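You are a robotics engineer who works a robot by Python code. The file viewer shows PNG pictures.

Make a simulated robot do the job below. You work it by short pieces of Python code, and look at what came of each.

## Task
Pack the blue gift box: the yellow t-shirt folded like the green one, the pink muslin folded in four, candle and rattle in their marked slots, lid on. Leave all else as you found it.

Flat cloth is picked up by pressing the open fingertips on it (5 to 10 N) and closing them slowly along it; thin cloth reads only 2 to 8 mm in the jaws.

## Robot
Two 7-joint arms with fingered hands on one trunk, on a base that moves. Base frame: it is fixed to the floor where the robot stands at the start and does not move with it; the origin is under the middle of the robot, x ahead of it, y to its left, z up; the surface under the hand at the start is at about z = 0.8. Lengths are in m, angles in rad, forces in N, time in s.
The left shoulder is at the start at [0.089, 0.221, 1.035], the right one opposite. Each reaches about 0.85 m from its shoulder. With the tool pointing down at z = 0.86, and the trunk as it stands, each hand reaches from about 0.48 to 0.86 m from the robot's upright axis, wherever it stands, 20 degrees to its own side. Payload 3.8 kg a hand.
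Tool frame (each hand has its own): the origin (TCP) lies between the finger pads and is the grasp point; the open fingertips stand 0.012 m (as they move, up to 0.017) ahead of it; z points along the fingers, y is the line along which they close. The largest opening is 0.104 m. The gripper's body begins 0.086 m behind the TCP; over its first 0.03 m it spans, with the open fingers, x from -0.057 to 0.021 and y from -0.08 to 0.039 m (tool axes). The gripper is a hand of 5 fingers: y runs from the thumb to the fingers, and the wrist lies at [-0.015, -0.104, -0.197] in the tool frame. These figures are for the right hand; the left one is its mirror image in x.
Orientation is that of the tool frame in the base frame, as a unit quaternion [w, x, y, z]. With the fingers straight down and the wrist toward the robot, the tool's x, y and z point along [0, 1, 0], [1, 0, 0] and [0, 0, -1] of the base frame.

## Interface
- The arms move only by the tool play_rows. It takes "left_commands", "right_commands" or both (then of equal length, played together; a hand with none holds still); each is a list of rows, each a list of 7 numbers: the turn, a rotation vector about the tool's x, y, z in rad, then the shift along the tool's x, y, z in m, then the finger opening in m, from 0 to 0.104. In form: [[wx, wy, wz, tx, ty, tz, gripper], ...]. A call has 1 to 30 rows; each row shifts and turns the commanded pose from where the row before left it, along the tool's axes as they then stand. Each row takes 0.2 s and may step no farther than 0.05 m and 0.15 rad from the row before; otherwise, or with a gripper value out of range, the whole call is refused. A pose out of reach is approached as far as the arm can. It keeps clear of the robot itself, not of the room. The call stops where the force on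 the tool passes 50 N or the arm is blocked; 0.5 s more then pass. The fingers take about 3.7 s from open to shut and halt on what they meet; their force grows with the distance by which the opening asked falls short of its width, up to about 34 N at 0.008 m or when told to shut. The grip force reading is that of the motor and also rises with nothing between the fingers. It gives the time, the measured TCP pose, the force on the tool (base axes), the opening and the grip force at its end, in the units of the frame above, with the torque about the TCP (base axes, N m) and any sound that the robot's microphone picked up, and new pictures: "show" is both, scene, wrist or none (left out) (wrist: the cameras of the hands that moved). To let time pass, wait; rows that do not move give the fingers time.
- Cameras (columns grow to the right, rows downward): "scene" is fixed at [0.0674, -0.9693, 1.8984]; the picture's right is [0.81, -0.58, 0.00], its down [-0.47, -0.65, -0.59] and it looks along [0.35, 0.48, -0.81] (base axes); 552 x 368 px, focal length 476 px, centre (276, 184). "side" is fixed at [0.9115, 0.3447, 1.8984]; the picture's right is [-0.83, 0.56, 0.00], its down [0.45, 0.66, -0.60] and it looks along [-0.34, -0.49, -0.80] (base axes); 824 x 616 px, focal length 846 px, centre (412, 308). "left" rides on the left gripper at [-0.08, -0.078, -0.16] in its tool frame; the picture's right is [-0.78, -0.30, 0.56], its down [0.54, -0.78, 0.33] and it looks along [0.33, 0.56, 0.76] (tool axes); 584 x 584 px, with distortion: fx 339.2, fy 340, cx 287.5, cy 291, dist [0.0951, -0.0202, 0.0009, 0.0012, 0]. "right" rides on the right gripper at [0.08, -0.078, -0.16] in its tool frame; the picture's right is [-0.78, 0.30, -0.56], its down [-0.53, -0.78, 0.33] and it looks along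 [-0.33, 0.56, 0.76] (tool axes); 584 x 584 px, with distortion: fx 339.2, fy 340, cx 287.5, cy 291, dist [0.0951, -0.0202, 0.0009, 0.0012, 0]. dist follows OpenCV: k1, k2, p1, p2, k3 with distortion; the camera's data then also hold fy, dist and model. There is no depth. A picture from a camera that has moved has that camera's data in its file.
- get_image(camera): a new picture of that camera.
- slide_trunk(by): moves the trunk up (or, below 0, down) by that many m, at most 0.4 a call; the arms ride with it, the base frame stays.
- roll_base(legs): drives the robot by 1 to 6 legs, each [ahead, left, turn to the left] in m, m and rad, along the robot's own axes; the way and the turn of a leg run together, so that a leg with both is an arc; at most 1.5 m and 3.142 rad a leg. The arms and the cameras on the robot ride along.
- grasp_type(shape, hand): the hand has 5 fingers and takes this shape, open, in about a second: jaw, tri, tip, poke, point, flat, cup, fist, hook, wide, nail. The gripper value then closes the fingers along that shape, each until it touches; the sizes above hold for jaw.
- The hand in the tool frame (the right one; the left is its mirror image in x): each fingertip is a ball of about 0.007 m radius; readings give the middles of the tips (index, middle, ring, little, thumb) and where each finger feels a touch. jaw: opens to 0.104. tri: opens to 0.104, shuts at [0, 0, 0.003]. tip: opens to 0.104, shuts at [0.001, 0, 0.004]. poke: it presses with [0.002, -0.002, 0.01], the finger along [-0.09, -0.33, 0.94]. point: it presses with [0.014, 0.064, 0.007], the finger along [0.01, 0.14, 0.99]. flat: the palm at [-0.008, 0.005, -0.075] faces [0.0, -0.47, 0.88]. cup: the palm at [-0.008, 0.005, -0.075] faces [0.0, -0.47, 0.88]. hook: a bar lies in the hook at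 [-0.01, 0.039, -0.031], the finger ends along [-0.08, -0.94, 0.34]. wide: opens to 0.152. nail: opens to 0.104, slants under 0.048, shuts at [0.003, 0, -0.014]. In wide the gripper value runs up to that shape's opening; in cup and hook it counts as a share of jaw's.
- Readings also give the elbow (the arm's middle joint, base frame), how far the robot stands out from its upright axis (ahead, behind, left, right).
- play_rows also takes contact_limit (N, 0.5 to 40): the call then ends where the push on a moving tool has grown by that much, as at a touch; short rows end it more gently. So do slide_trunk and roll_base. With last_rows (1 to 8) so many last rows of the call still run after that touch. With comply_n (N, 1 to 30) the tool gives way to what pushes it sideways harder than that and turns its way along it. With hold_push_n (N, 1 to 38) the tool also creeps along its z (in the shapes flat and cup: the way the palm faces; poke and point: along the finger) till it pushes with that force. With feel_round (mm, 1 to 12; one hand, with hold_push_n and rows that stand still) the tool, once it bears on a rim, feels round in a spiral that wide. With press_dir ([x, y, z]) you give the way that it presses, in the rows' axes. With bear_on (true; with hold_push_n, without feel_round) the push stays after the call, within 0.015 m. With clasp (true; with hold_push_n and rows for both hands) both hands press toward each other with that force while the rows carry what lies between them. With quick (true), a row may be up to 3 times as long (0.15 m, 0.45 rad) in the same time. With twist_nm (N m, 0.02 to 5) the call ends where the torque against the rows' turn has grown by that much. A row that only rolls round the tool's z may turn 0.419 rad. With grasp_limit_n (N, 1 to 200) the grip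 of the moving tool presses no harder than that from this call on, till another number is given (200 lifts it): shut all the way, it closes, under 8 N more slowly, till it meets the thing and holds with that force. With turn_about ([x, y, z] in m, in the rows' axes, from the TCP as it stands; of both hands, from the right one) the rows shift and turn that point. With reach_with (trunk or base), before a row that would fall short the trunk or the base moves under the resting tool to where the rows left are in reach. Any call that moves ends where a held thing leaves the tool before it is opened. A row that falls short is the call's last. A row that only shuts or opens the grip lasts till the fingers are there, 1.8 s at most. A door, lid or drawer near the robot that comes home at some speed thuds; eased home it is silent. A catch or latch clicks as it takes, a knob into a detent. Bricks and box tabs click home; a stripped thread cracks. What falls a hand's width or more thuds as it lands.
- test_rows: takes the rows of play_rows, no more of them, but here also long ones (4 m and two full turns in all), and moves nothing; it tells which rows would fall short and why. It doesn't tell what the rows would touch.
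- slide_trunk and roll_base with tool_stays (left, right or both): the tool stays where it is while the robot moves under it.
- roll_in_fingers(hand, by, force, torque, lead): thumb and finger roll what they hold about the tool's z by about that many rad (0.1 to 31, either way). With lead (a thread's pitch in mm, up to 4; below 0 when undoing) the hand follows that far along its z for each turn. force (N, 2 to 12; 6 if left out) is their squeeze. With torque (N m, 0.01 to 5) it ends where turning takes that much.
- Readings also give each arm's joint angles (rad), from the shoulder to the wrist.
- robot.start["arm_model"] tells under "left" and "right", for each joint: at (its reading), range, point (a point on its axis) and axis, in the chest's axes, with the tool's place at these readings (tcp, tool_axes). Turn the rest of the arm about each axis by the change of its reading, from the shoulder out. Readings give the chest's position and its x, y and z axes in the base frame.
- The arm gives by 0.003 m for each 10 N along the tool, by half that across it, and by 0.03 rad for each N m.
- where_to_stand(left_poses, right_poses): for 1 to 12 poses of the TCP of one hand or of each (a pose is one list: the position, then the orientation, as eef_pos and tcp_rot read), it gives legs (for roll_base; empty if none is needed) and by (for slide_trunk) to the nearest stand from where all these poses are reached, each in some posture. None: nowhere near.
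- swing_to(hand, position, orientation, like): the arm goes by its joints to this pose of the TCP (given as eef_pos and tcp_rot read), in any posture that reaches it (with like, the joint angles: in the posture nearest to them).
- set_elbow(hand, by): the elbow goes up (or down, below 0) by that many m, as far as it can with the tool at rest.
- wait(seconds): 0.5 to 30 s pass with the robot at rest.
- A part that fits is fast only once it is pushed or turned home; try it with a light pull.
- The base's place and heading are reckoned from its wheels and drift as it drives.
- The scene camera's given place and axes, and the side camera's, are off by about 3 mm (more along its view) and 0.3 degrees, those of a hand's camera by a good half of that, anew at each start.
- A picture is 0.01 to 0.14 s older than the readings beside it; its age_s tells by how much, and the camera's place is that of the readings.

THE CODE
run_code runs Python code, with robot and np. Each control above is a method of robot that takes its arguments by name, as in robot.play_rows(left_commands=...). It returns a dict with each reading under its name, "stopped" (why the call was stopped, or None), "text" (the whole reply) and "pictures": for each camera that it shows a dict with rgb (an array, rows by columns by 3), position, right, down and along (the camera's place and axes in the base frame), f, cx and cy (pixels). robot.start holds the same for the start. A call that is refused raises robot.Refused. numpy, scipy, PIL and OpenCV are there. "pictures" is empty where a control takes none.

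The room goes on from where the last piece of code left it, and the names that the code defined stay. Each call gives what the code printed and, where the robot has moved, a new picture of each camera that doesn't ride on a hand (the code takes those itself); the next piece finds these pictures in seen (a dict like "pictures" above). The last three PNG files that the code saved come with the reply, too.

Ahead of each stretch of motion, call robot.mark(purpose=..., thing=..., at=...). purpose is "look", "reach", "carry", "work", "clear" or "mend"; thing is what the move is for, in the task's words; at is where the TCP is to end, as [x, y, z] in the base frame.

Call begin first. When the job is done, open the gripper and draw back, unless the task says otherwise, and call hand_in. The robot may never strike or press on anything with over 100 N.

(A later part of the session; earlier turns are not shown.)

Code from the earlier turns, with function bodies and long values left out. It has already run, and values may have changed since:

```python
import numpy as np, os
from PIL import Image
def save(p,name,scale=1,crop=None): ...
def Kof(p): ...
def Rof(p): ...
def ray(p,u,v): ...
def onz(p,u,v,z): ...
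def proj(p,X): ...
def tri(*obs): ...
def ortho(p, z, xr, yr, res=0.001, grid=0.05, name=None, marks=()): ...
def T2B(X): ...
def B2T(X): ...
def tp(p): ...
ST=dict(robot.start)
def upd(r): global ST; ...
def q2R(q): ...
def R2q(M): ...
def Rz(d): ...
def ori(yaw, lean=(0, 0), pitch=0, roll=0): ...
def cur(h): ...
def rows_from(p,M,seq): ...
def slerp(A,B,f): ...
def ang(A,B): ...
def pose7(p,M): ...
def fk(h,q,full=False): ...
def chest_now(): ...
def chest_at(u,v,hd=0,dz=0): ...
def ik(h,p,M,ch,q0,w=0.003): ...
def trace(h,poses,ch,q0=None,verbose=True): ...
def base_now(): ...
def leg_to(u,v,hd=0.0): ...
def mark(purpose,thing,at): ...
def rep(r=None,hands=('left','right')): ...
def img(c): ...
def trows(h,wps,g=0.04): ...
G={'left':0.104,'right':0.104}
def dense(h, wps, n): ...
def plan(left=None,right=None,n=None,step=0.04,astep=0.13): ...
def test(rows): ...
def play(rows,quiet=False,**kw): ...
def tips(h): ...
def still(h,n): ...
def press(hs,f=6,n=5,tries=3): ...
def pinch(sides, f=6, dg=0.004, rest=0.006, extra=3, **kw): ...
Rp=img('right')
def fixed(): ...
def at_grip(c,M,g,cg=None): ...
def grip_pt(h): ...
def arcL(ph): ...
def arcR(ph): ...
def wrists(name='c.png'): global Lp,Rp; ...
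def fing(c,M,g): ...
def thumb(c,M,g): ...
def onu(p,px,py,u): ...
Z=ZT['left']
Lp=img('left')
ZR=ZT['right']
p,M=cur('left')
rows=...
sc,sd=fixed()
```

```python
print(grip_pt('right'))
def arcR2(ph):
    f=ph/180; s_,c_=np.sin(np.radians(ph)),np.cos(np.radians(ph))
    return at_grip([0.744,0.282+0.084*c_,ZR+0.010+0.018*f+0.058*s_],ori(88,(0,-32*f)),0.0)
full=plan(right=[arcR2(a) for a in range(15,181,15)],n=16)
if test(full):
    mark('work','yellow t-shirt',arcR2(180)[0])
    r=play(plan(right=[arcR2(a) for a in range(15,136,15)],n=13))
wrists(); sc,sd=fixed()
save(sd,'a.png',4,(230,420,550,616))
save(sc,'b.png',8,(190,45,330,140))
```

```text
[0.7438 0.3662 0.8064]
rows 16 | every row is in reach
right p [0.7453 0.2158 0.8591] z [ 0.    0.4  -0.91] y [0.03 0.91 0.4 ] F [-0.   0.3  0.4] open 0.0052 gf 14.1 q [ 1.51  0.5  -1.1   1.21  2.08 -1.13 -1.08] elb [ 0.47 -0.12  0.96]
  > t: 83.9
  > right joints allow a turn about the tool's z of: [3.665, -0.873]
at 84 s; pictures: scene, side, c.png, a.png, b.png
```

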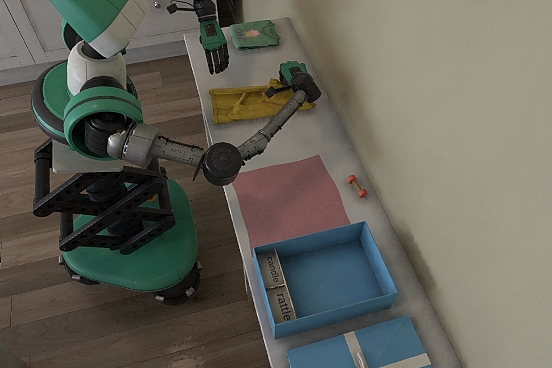

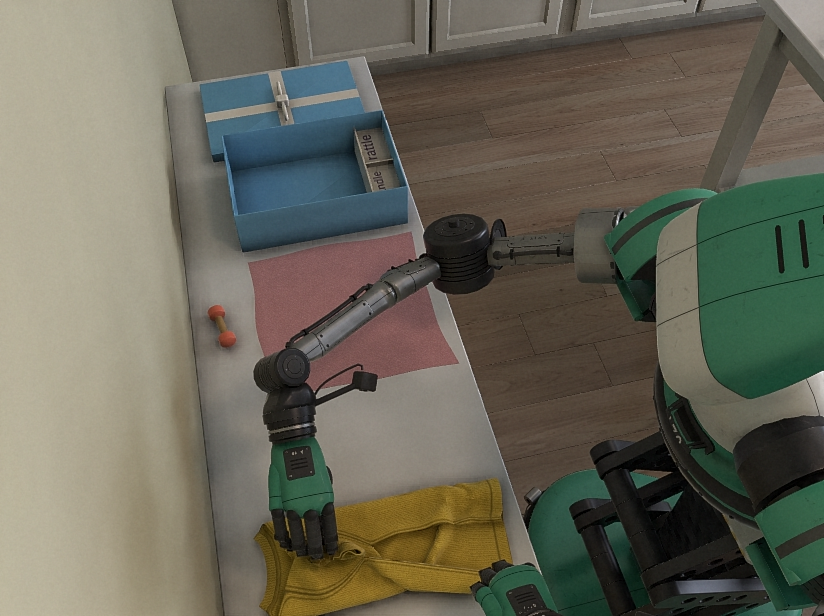

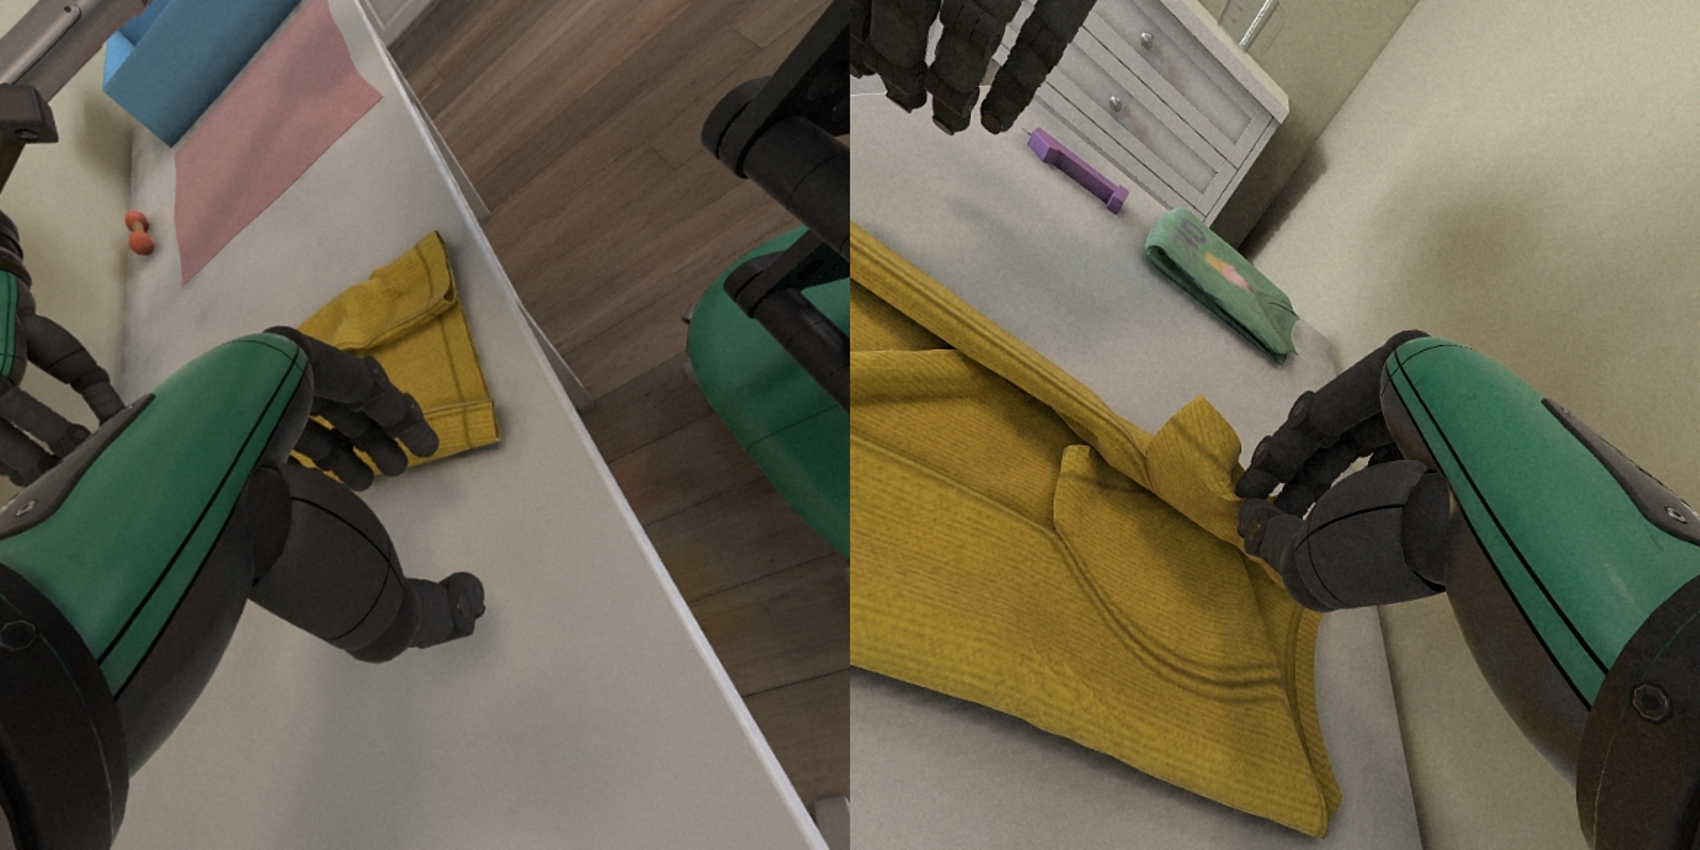

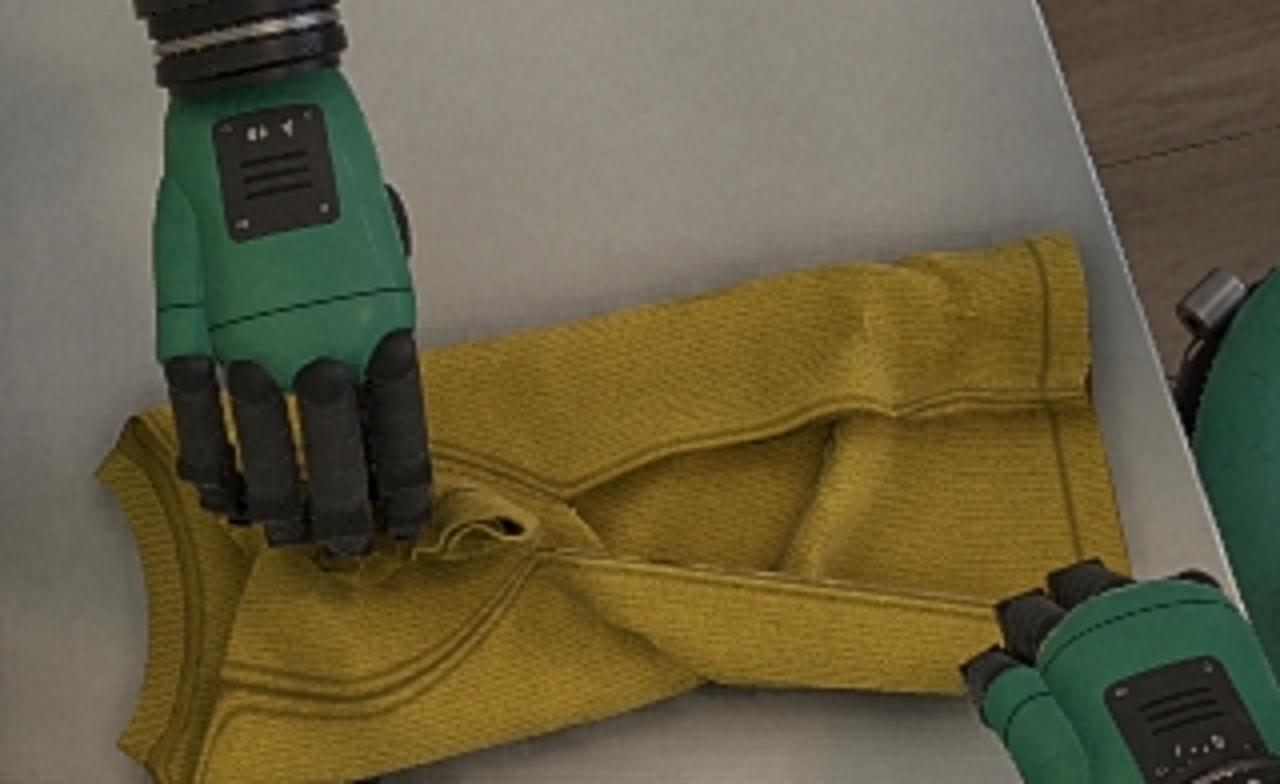

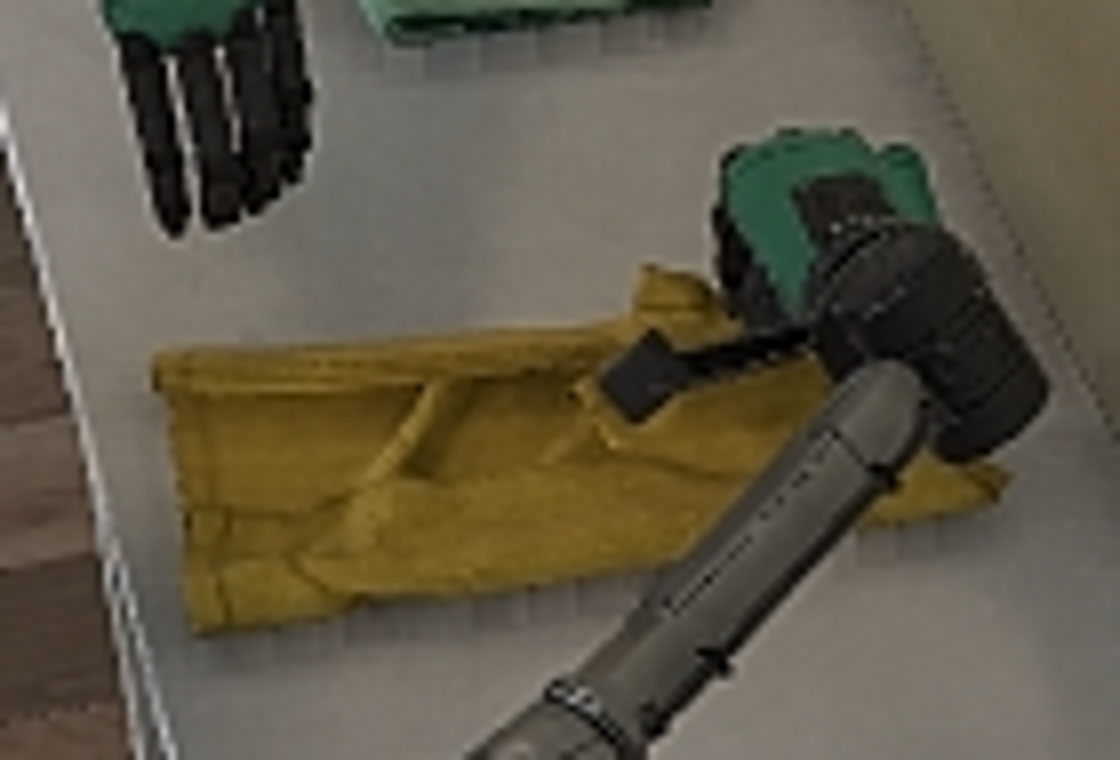

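```python
save(Rp,'d.png',8,(100,70,220,160))
rows=plan(right=[at_grip([0.746,0.205,0.846],ori(88,(0,-29)),0.0),at_grip([0.747,0.196,0.828],ori(88,(0,-32)),0.0)],n=5)
r=play(rows)
wrists(); sc,sd=fixed()
save(sd,'a.png',4,(230,420,550,616))
Image.fromarray(np.hstack([ortho(sc,0.805,(0.44,0.9),(0.08,0.4),0.0006),ortho(sd,0.805,(0.44,0.9),(0.08,0.4),0.0006),ortho(Lp,0.81,(0.44,0.9),(0.08,0.4),0.0006)])).save('b.png')
```

```text
right p [0.7467 0.1908 0.8279] z [ 0.    0.53 -0.85] y [0.04 0.85 0.53] F [0.1 0.4 0.4] open 0.0052 gf 13.9 q [ 1.38  0.55 -1.04  1.18  2.21 -1.12 -1.27] elb [ 0.46 -0.13  0.93]
  > t: 85.6
  > right joints allow a turn about the tool's z of: [0.873, -0.873]
at 86 s; pictures: scene, side, c.png, a.png, b.png
```

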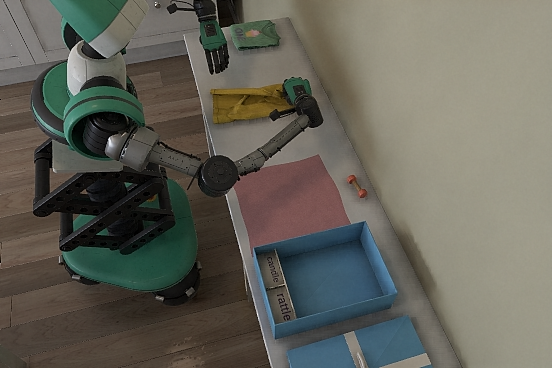

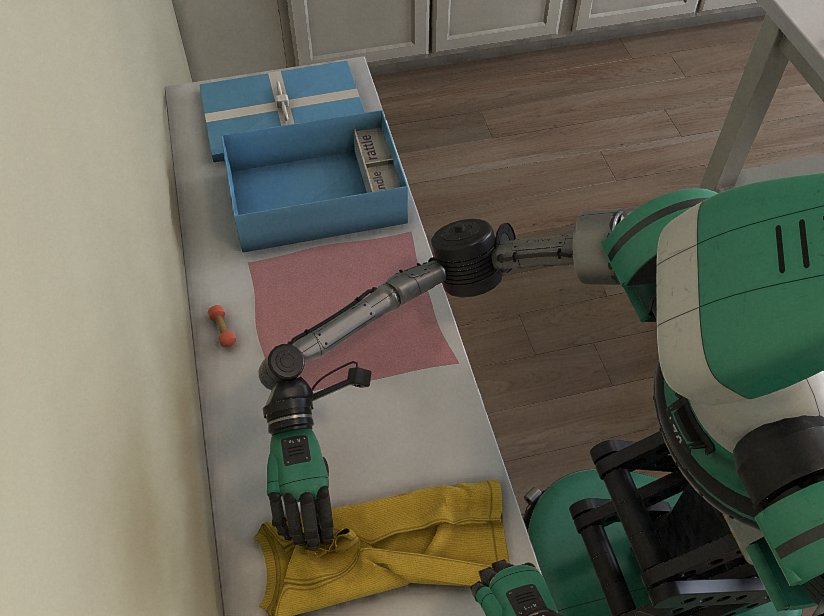

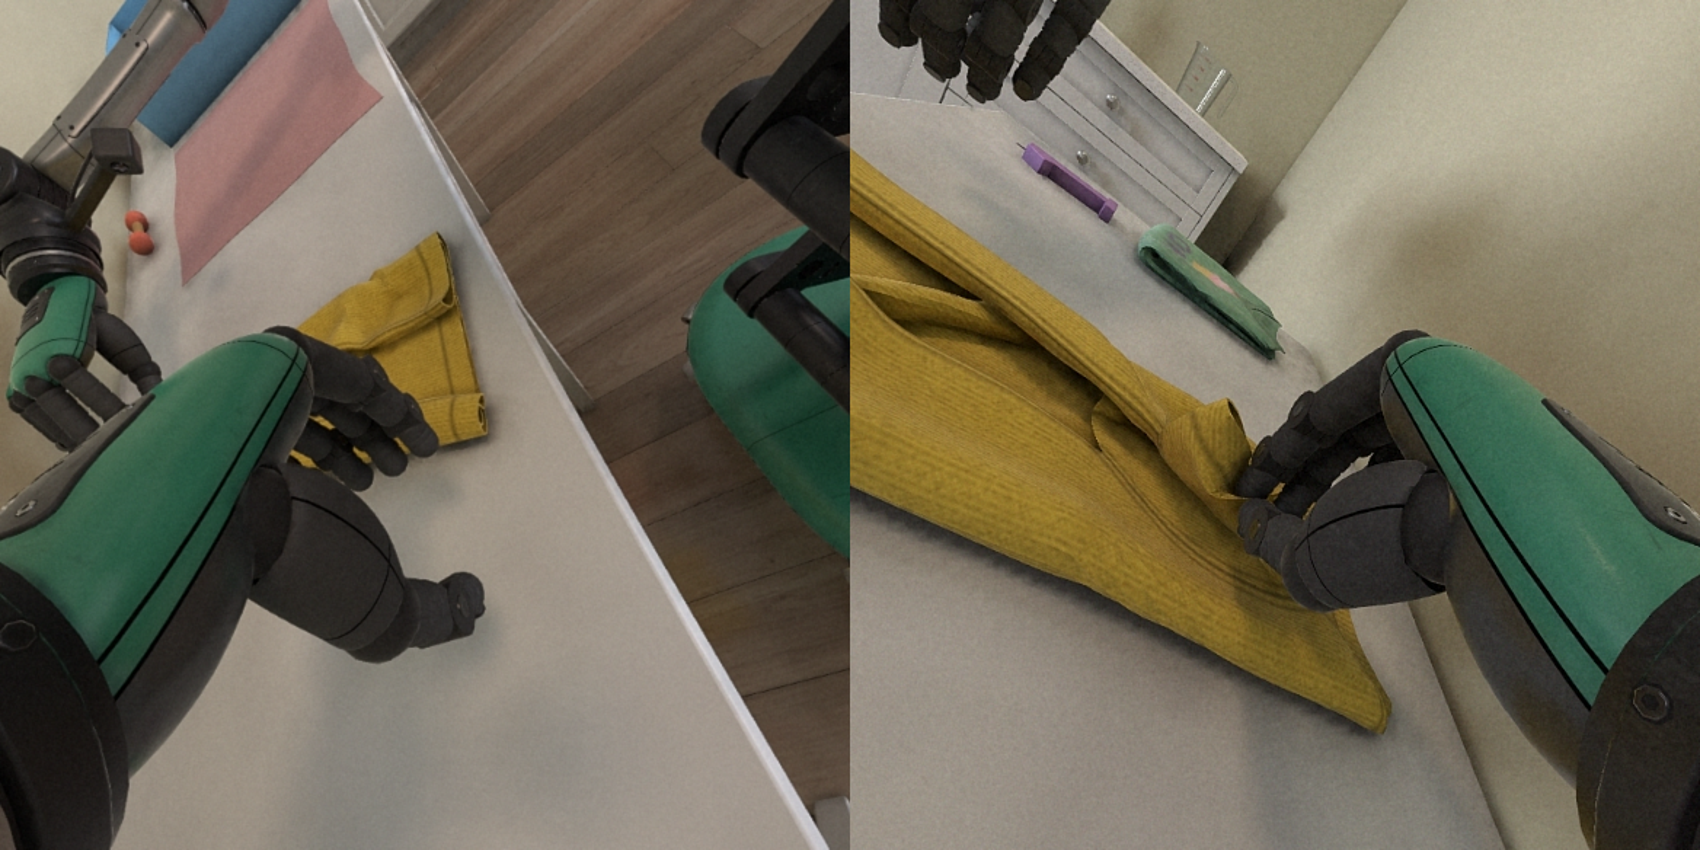

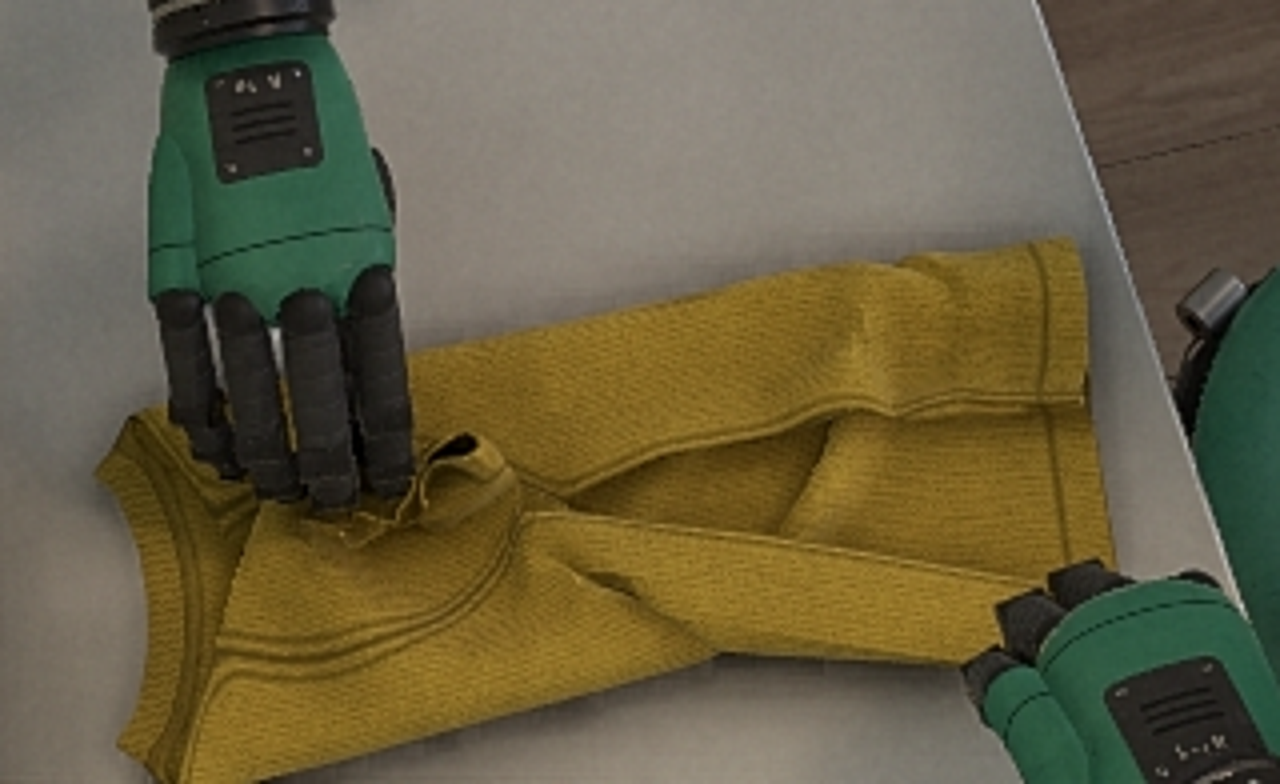

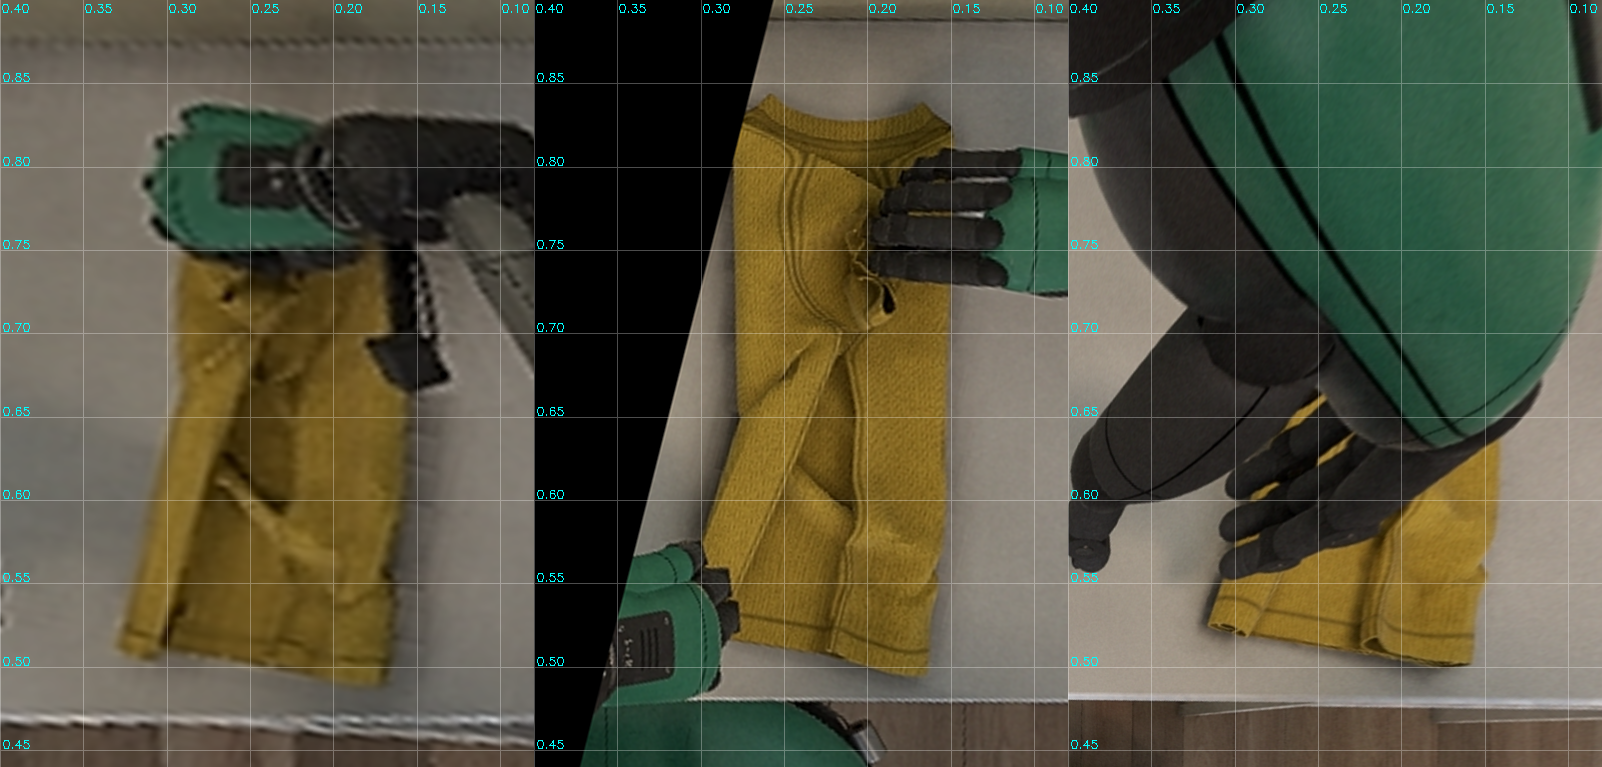

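```python
save(Lp,'a.png',7,(220,150,360,330)); 
print(tri((Lp,487/1700*1168,435/850*584),(sc,*proj(sc,[[0.510,0.328,0.805]])[0])))
```

```text
(array([0.5162, 0.3202, 0.8144]), [0.0072, 0.0072])
at 86 s; pictures: a.png
```

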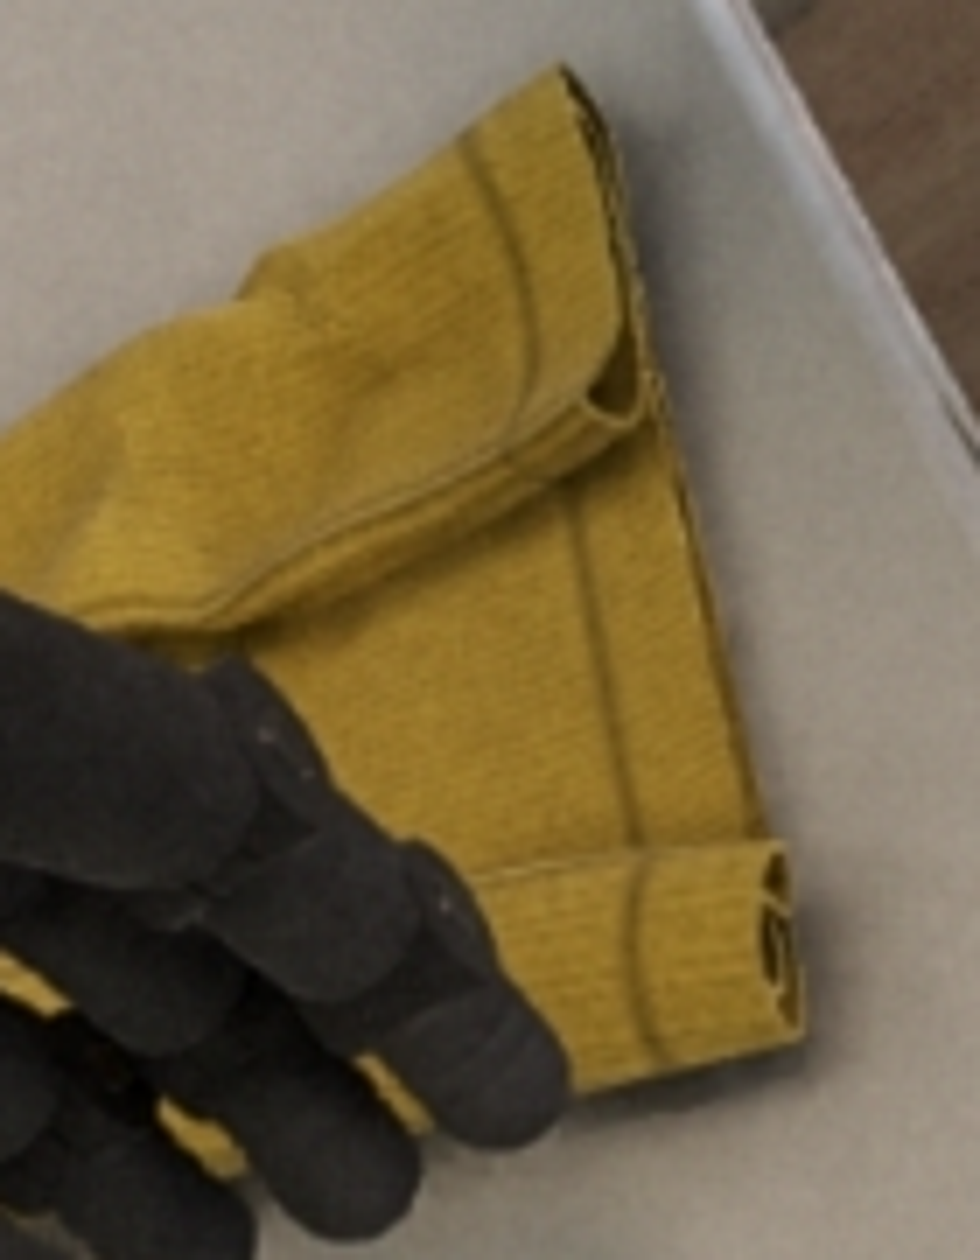

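View /workdir/runs/start0/d.png

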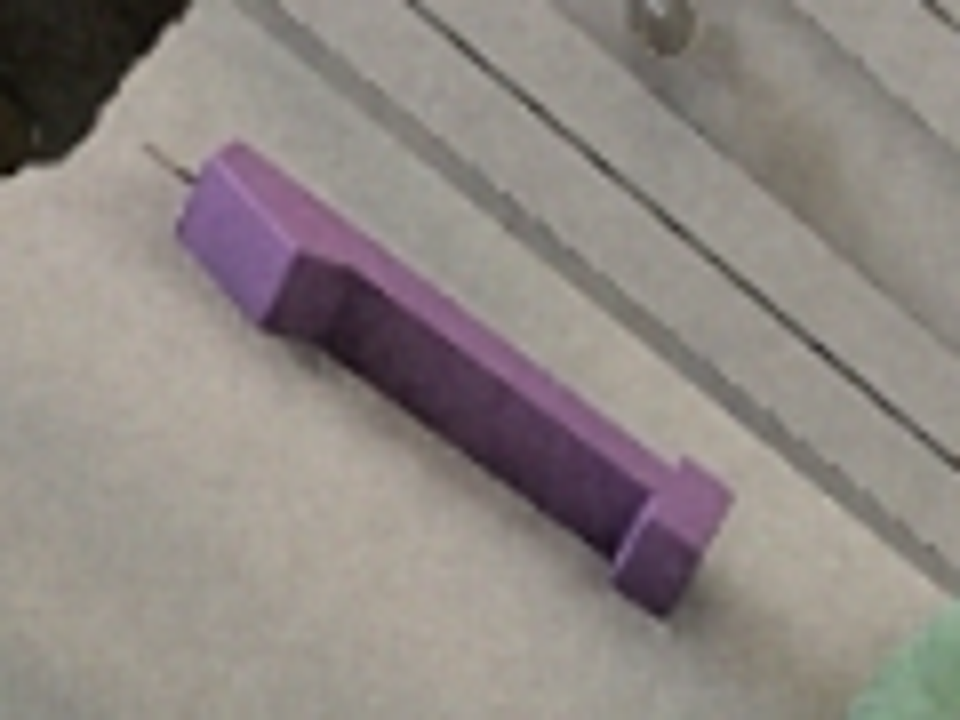

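```python
th=tips('right')[4]; print(th)
mark('work','yellow t-shirt',[0.548,0.305,0.825])
rows=plan(left=[(*fing([0.556,0.328,Z+0.022],ori(-96,(0,-6)),0.04),0.35),(*fing([0.556,0.310,Z+0.0175],ori(-96,(0,-6)),0.04),0.55),(*fing([0.553,0.272,Z+0.0165],ori(-96,(0,-6)),0.04),1.0)],
          right=[(*thumb(th+[0,-0.002,0.004],ori(88,(0,-22)),0.03),0.5),(*thumb(th+[0,-0.008,0.014],ori(88,(0,0)),0.05),1.0)],n=16)
if test(rows): r=play(rows)
wrists(); sc,sd=fixed()
save(sd,'a.png',4,(230,420,550,616))
def orth3(name='b.png',ur=(0.44,0.9),vr=(0.08,0.4),third=None):
    Image.fromarray(np.hstack([ortho(sc,0.805,ur,vr,0.0006),ortho(sd,0.805,ur,vr,0.0006),ortho(third or Lp,0.81,ur,vr,0.0006)])).save(name)
orth3()
```

```text
[0.7456 0.1894 0.8271]
rows 16 | every row is in reach
left p [0.5557 0.298  0.8256] z [-0.    0.1  -0.99] y [-0.1  -0.99 -0.1 ] F [ 0.1 -0.2 -0.4] open 0.0406 gf 0.1 q [ 1.62  0.95 -1.32  2.08  1.79 -1.24 -0.59] elb [0.41 0.66 1.  ]
right p [0.747  0.2145 0.8437] z [-0.  0. -1.] y [0.03 1.   0.  ] F [-0.3 -0.1  0.3] open 0.0484 gf 0.0 q [ 1.73  0.38 -1.33  1.14  1.87 -1.25 -0.86] elb [ 0.5  -0.09  1.01]
  > t: 89.3
  > left joints allow a turn about the tool's z of: [2.793, -3.142]
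  > right joints allow a turn about the tool's z of: [3.142, -0.524]
at 89 s; pictures: scene, side, c.png, a.png, b.png
```

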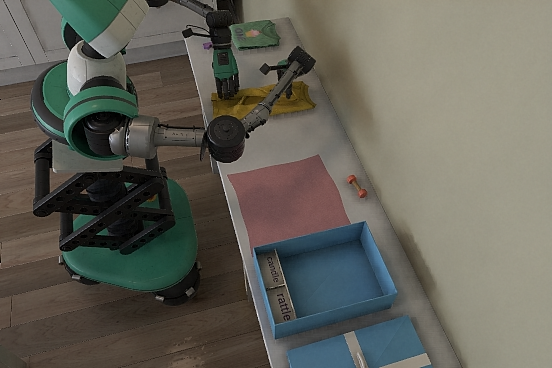

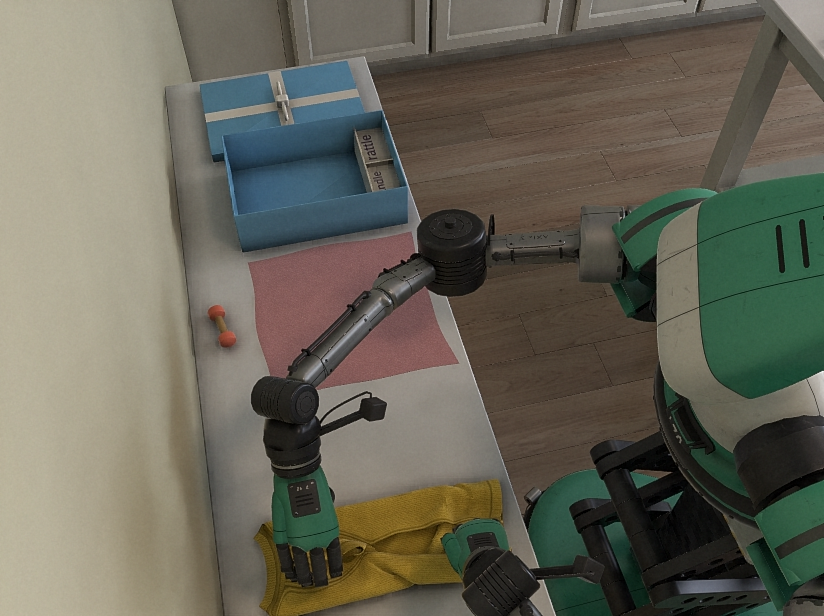

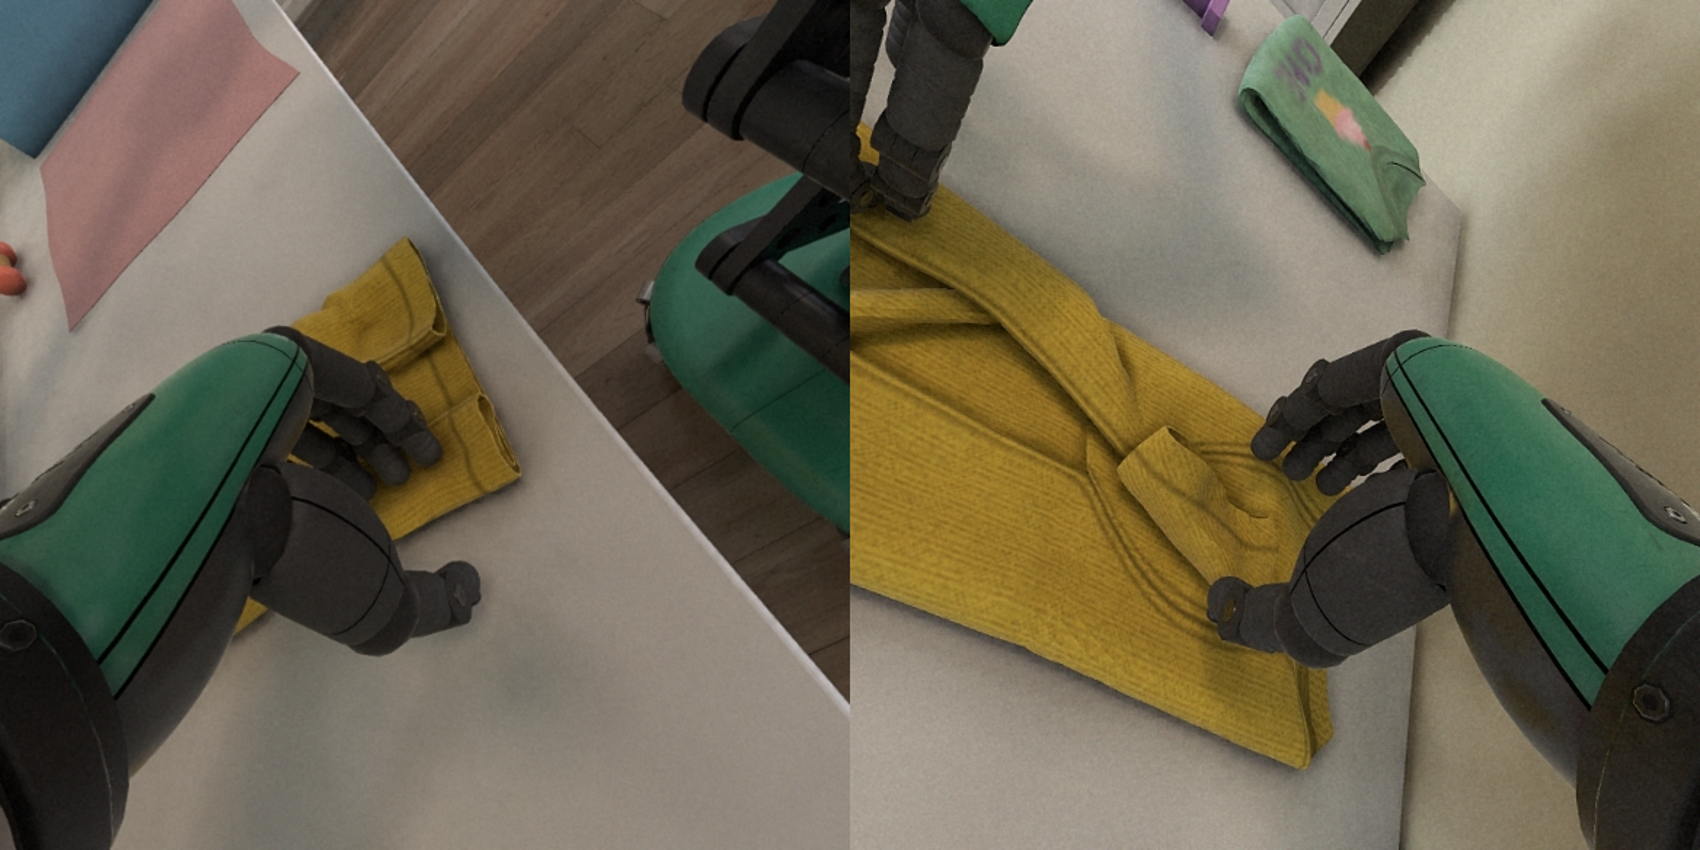

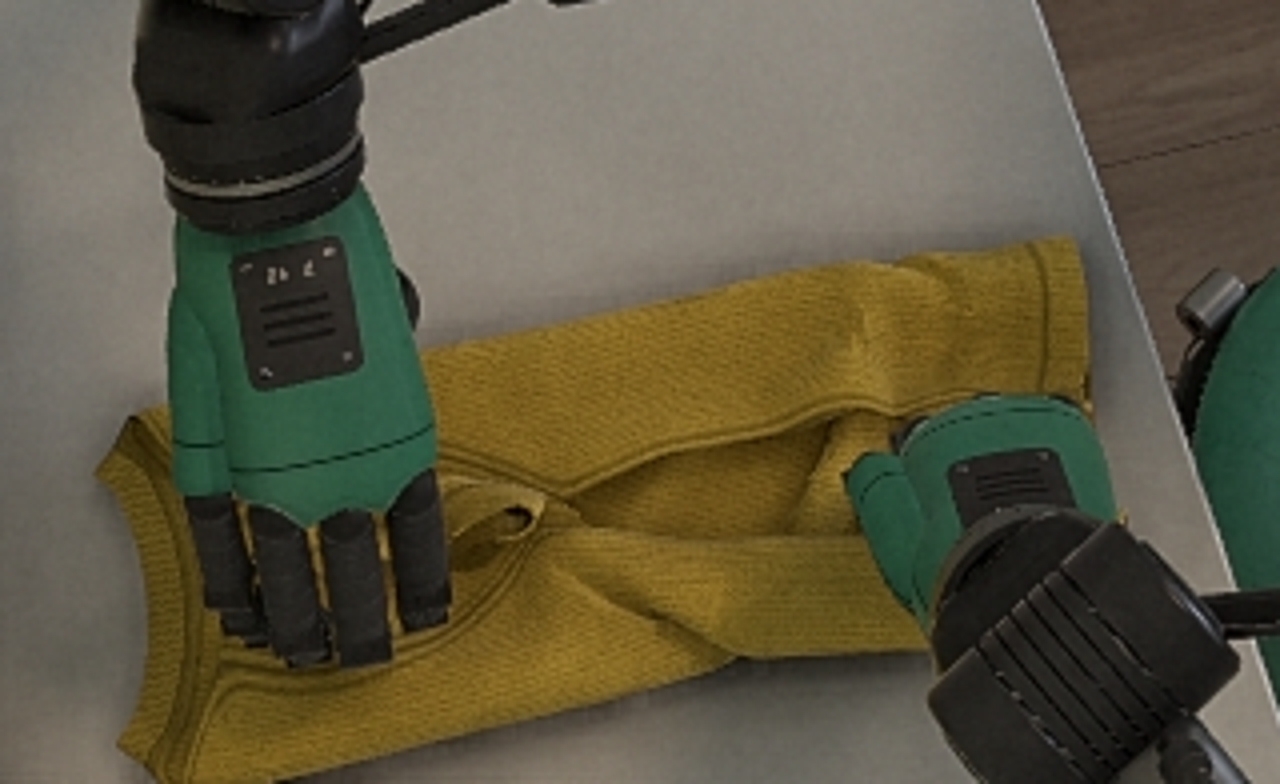

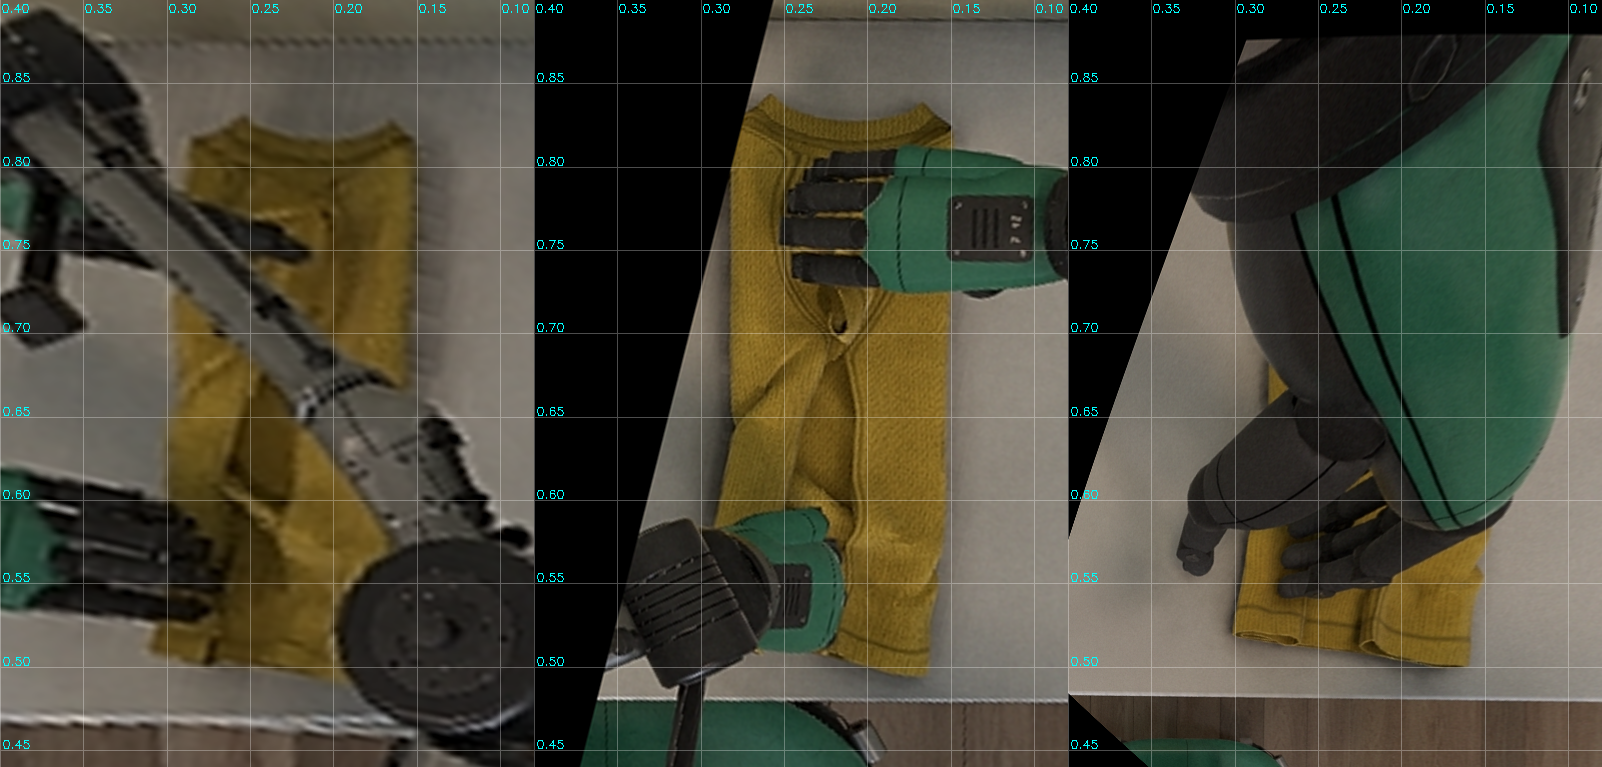

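```python
p,M=cur('left')
rows=plan(left=[(p+[0,0,0.025],M,0.04,0.2),([0.535,0.243,0.845],ori(-8),0.034,1.0)],
          right=[(*fing([0.728,0.243,ZR+0.031],ori(90,(0,10)),0.05),0.3),(*fing([0.732,0.200,ZR+0.030],ori(90,(0,10)),0.05),0.65),(*fing([0.736,0.158,ZR+0.026],ori(90,(0,8)),0.05),1.0)],n=20)
ok=test(rows)
print(robot.test_rows(left_commands=trows('left',[([0.535,0.243,0.845],ori(-8)),([0.535,0.243,0.815],ori(-8)),([0.515,0.235,0.82],ori(0)),([0.60,0.23,0.93],ori(0,(8,0)))]))['text'])
if ok:
    mark('work','yellow t-shirt',[0.736,0.126,0.83]); r=play(rows)
    wrists(); sc,sd=fixed()
    save(sd,'a.png',4,(230,420,550,616)); orth3()
```

```text
rows 20 | every row is in reach
every row is in reach
left fingertips at the last pose, as now bent (base frame): [[0.664, -0.005, 0.923], [0.67, 0.011, 0.923], [0.677, 0.026, 0.927], [0.686, 0.039, 0.939], [0.615, 0.019, 0.932]]
left p [0.5343 0.2423 0.846 ] z [ 0. -0. -1.] y [ 0.99 -0.14  0.  ] F [-0.1 -0.   0. ] open 0.0339 gf 0.0 q [ 1.73  0.68 -1.44  2.44  0.9  -1.69  1.54] elb [0.46 0.6  1.01]
right p [0.736  0.127  0.8304] z [ 0.   -0.15 -0.99] y [-0.    0.99 -0.15] F [-0.1  0.2  0.5] open 0.0487 gf 0.0 q [ 1.75  0.54 -1.38  1.25  1.83 -1.36 -0.91] elb [ 0.48 -0.13  1.01]
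  > t: 94.4
  > left joints allow a turn about the tool's z of: [4.363, -1.396]
  > right joints allow a turn about the tool's z of: [3.665, -0.873]
at 94 s; pictures: scene, side, c.png, a.png, b.png
```

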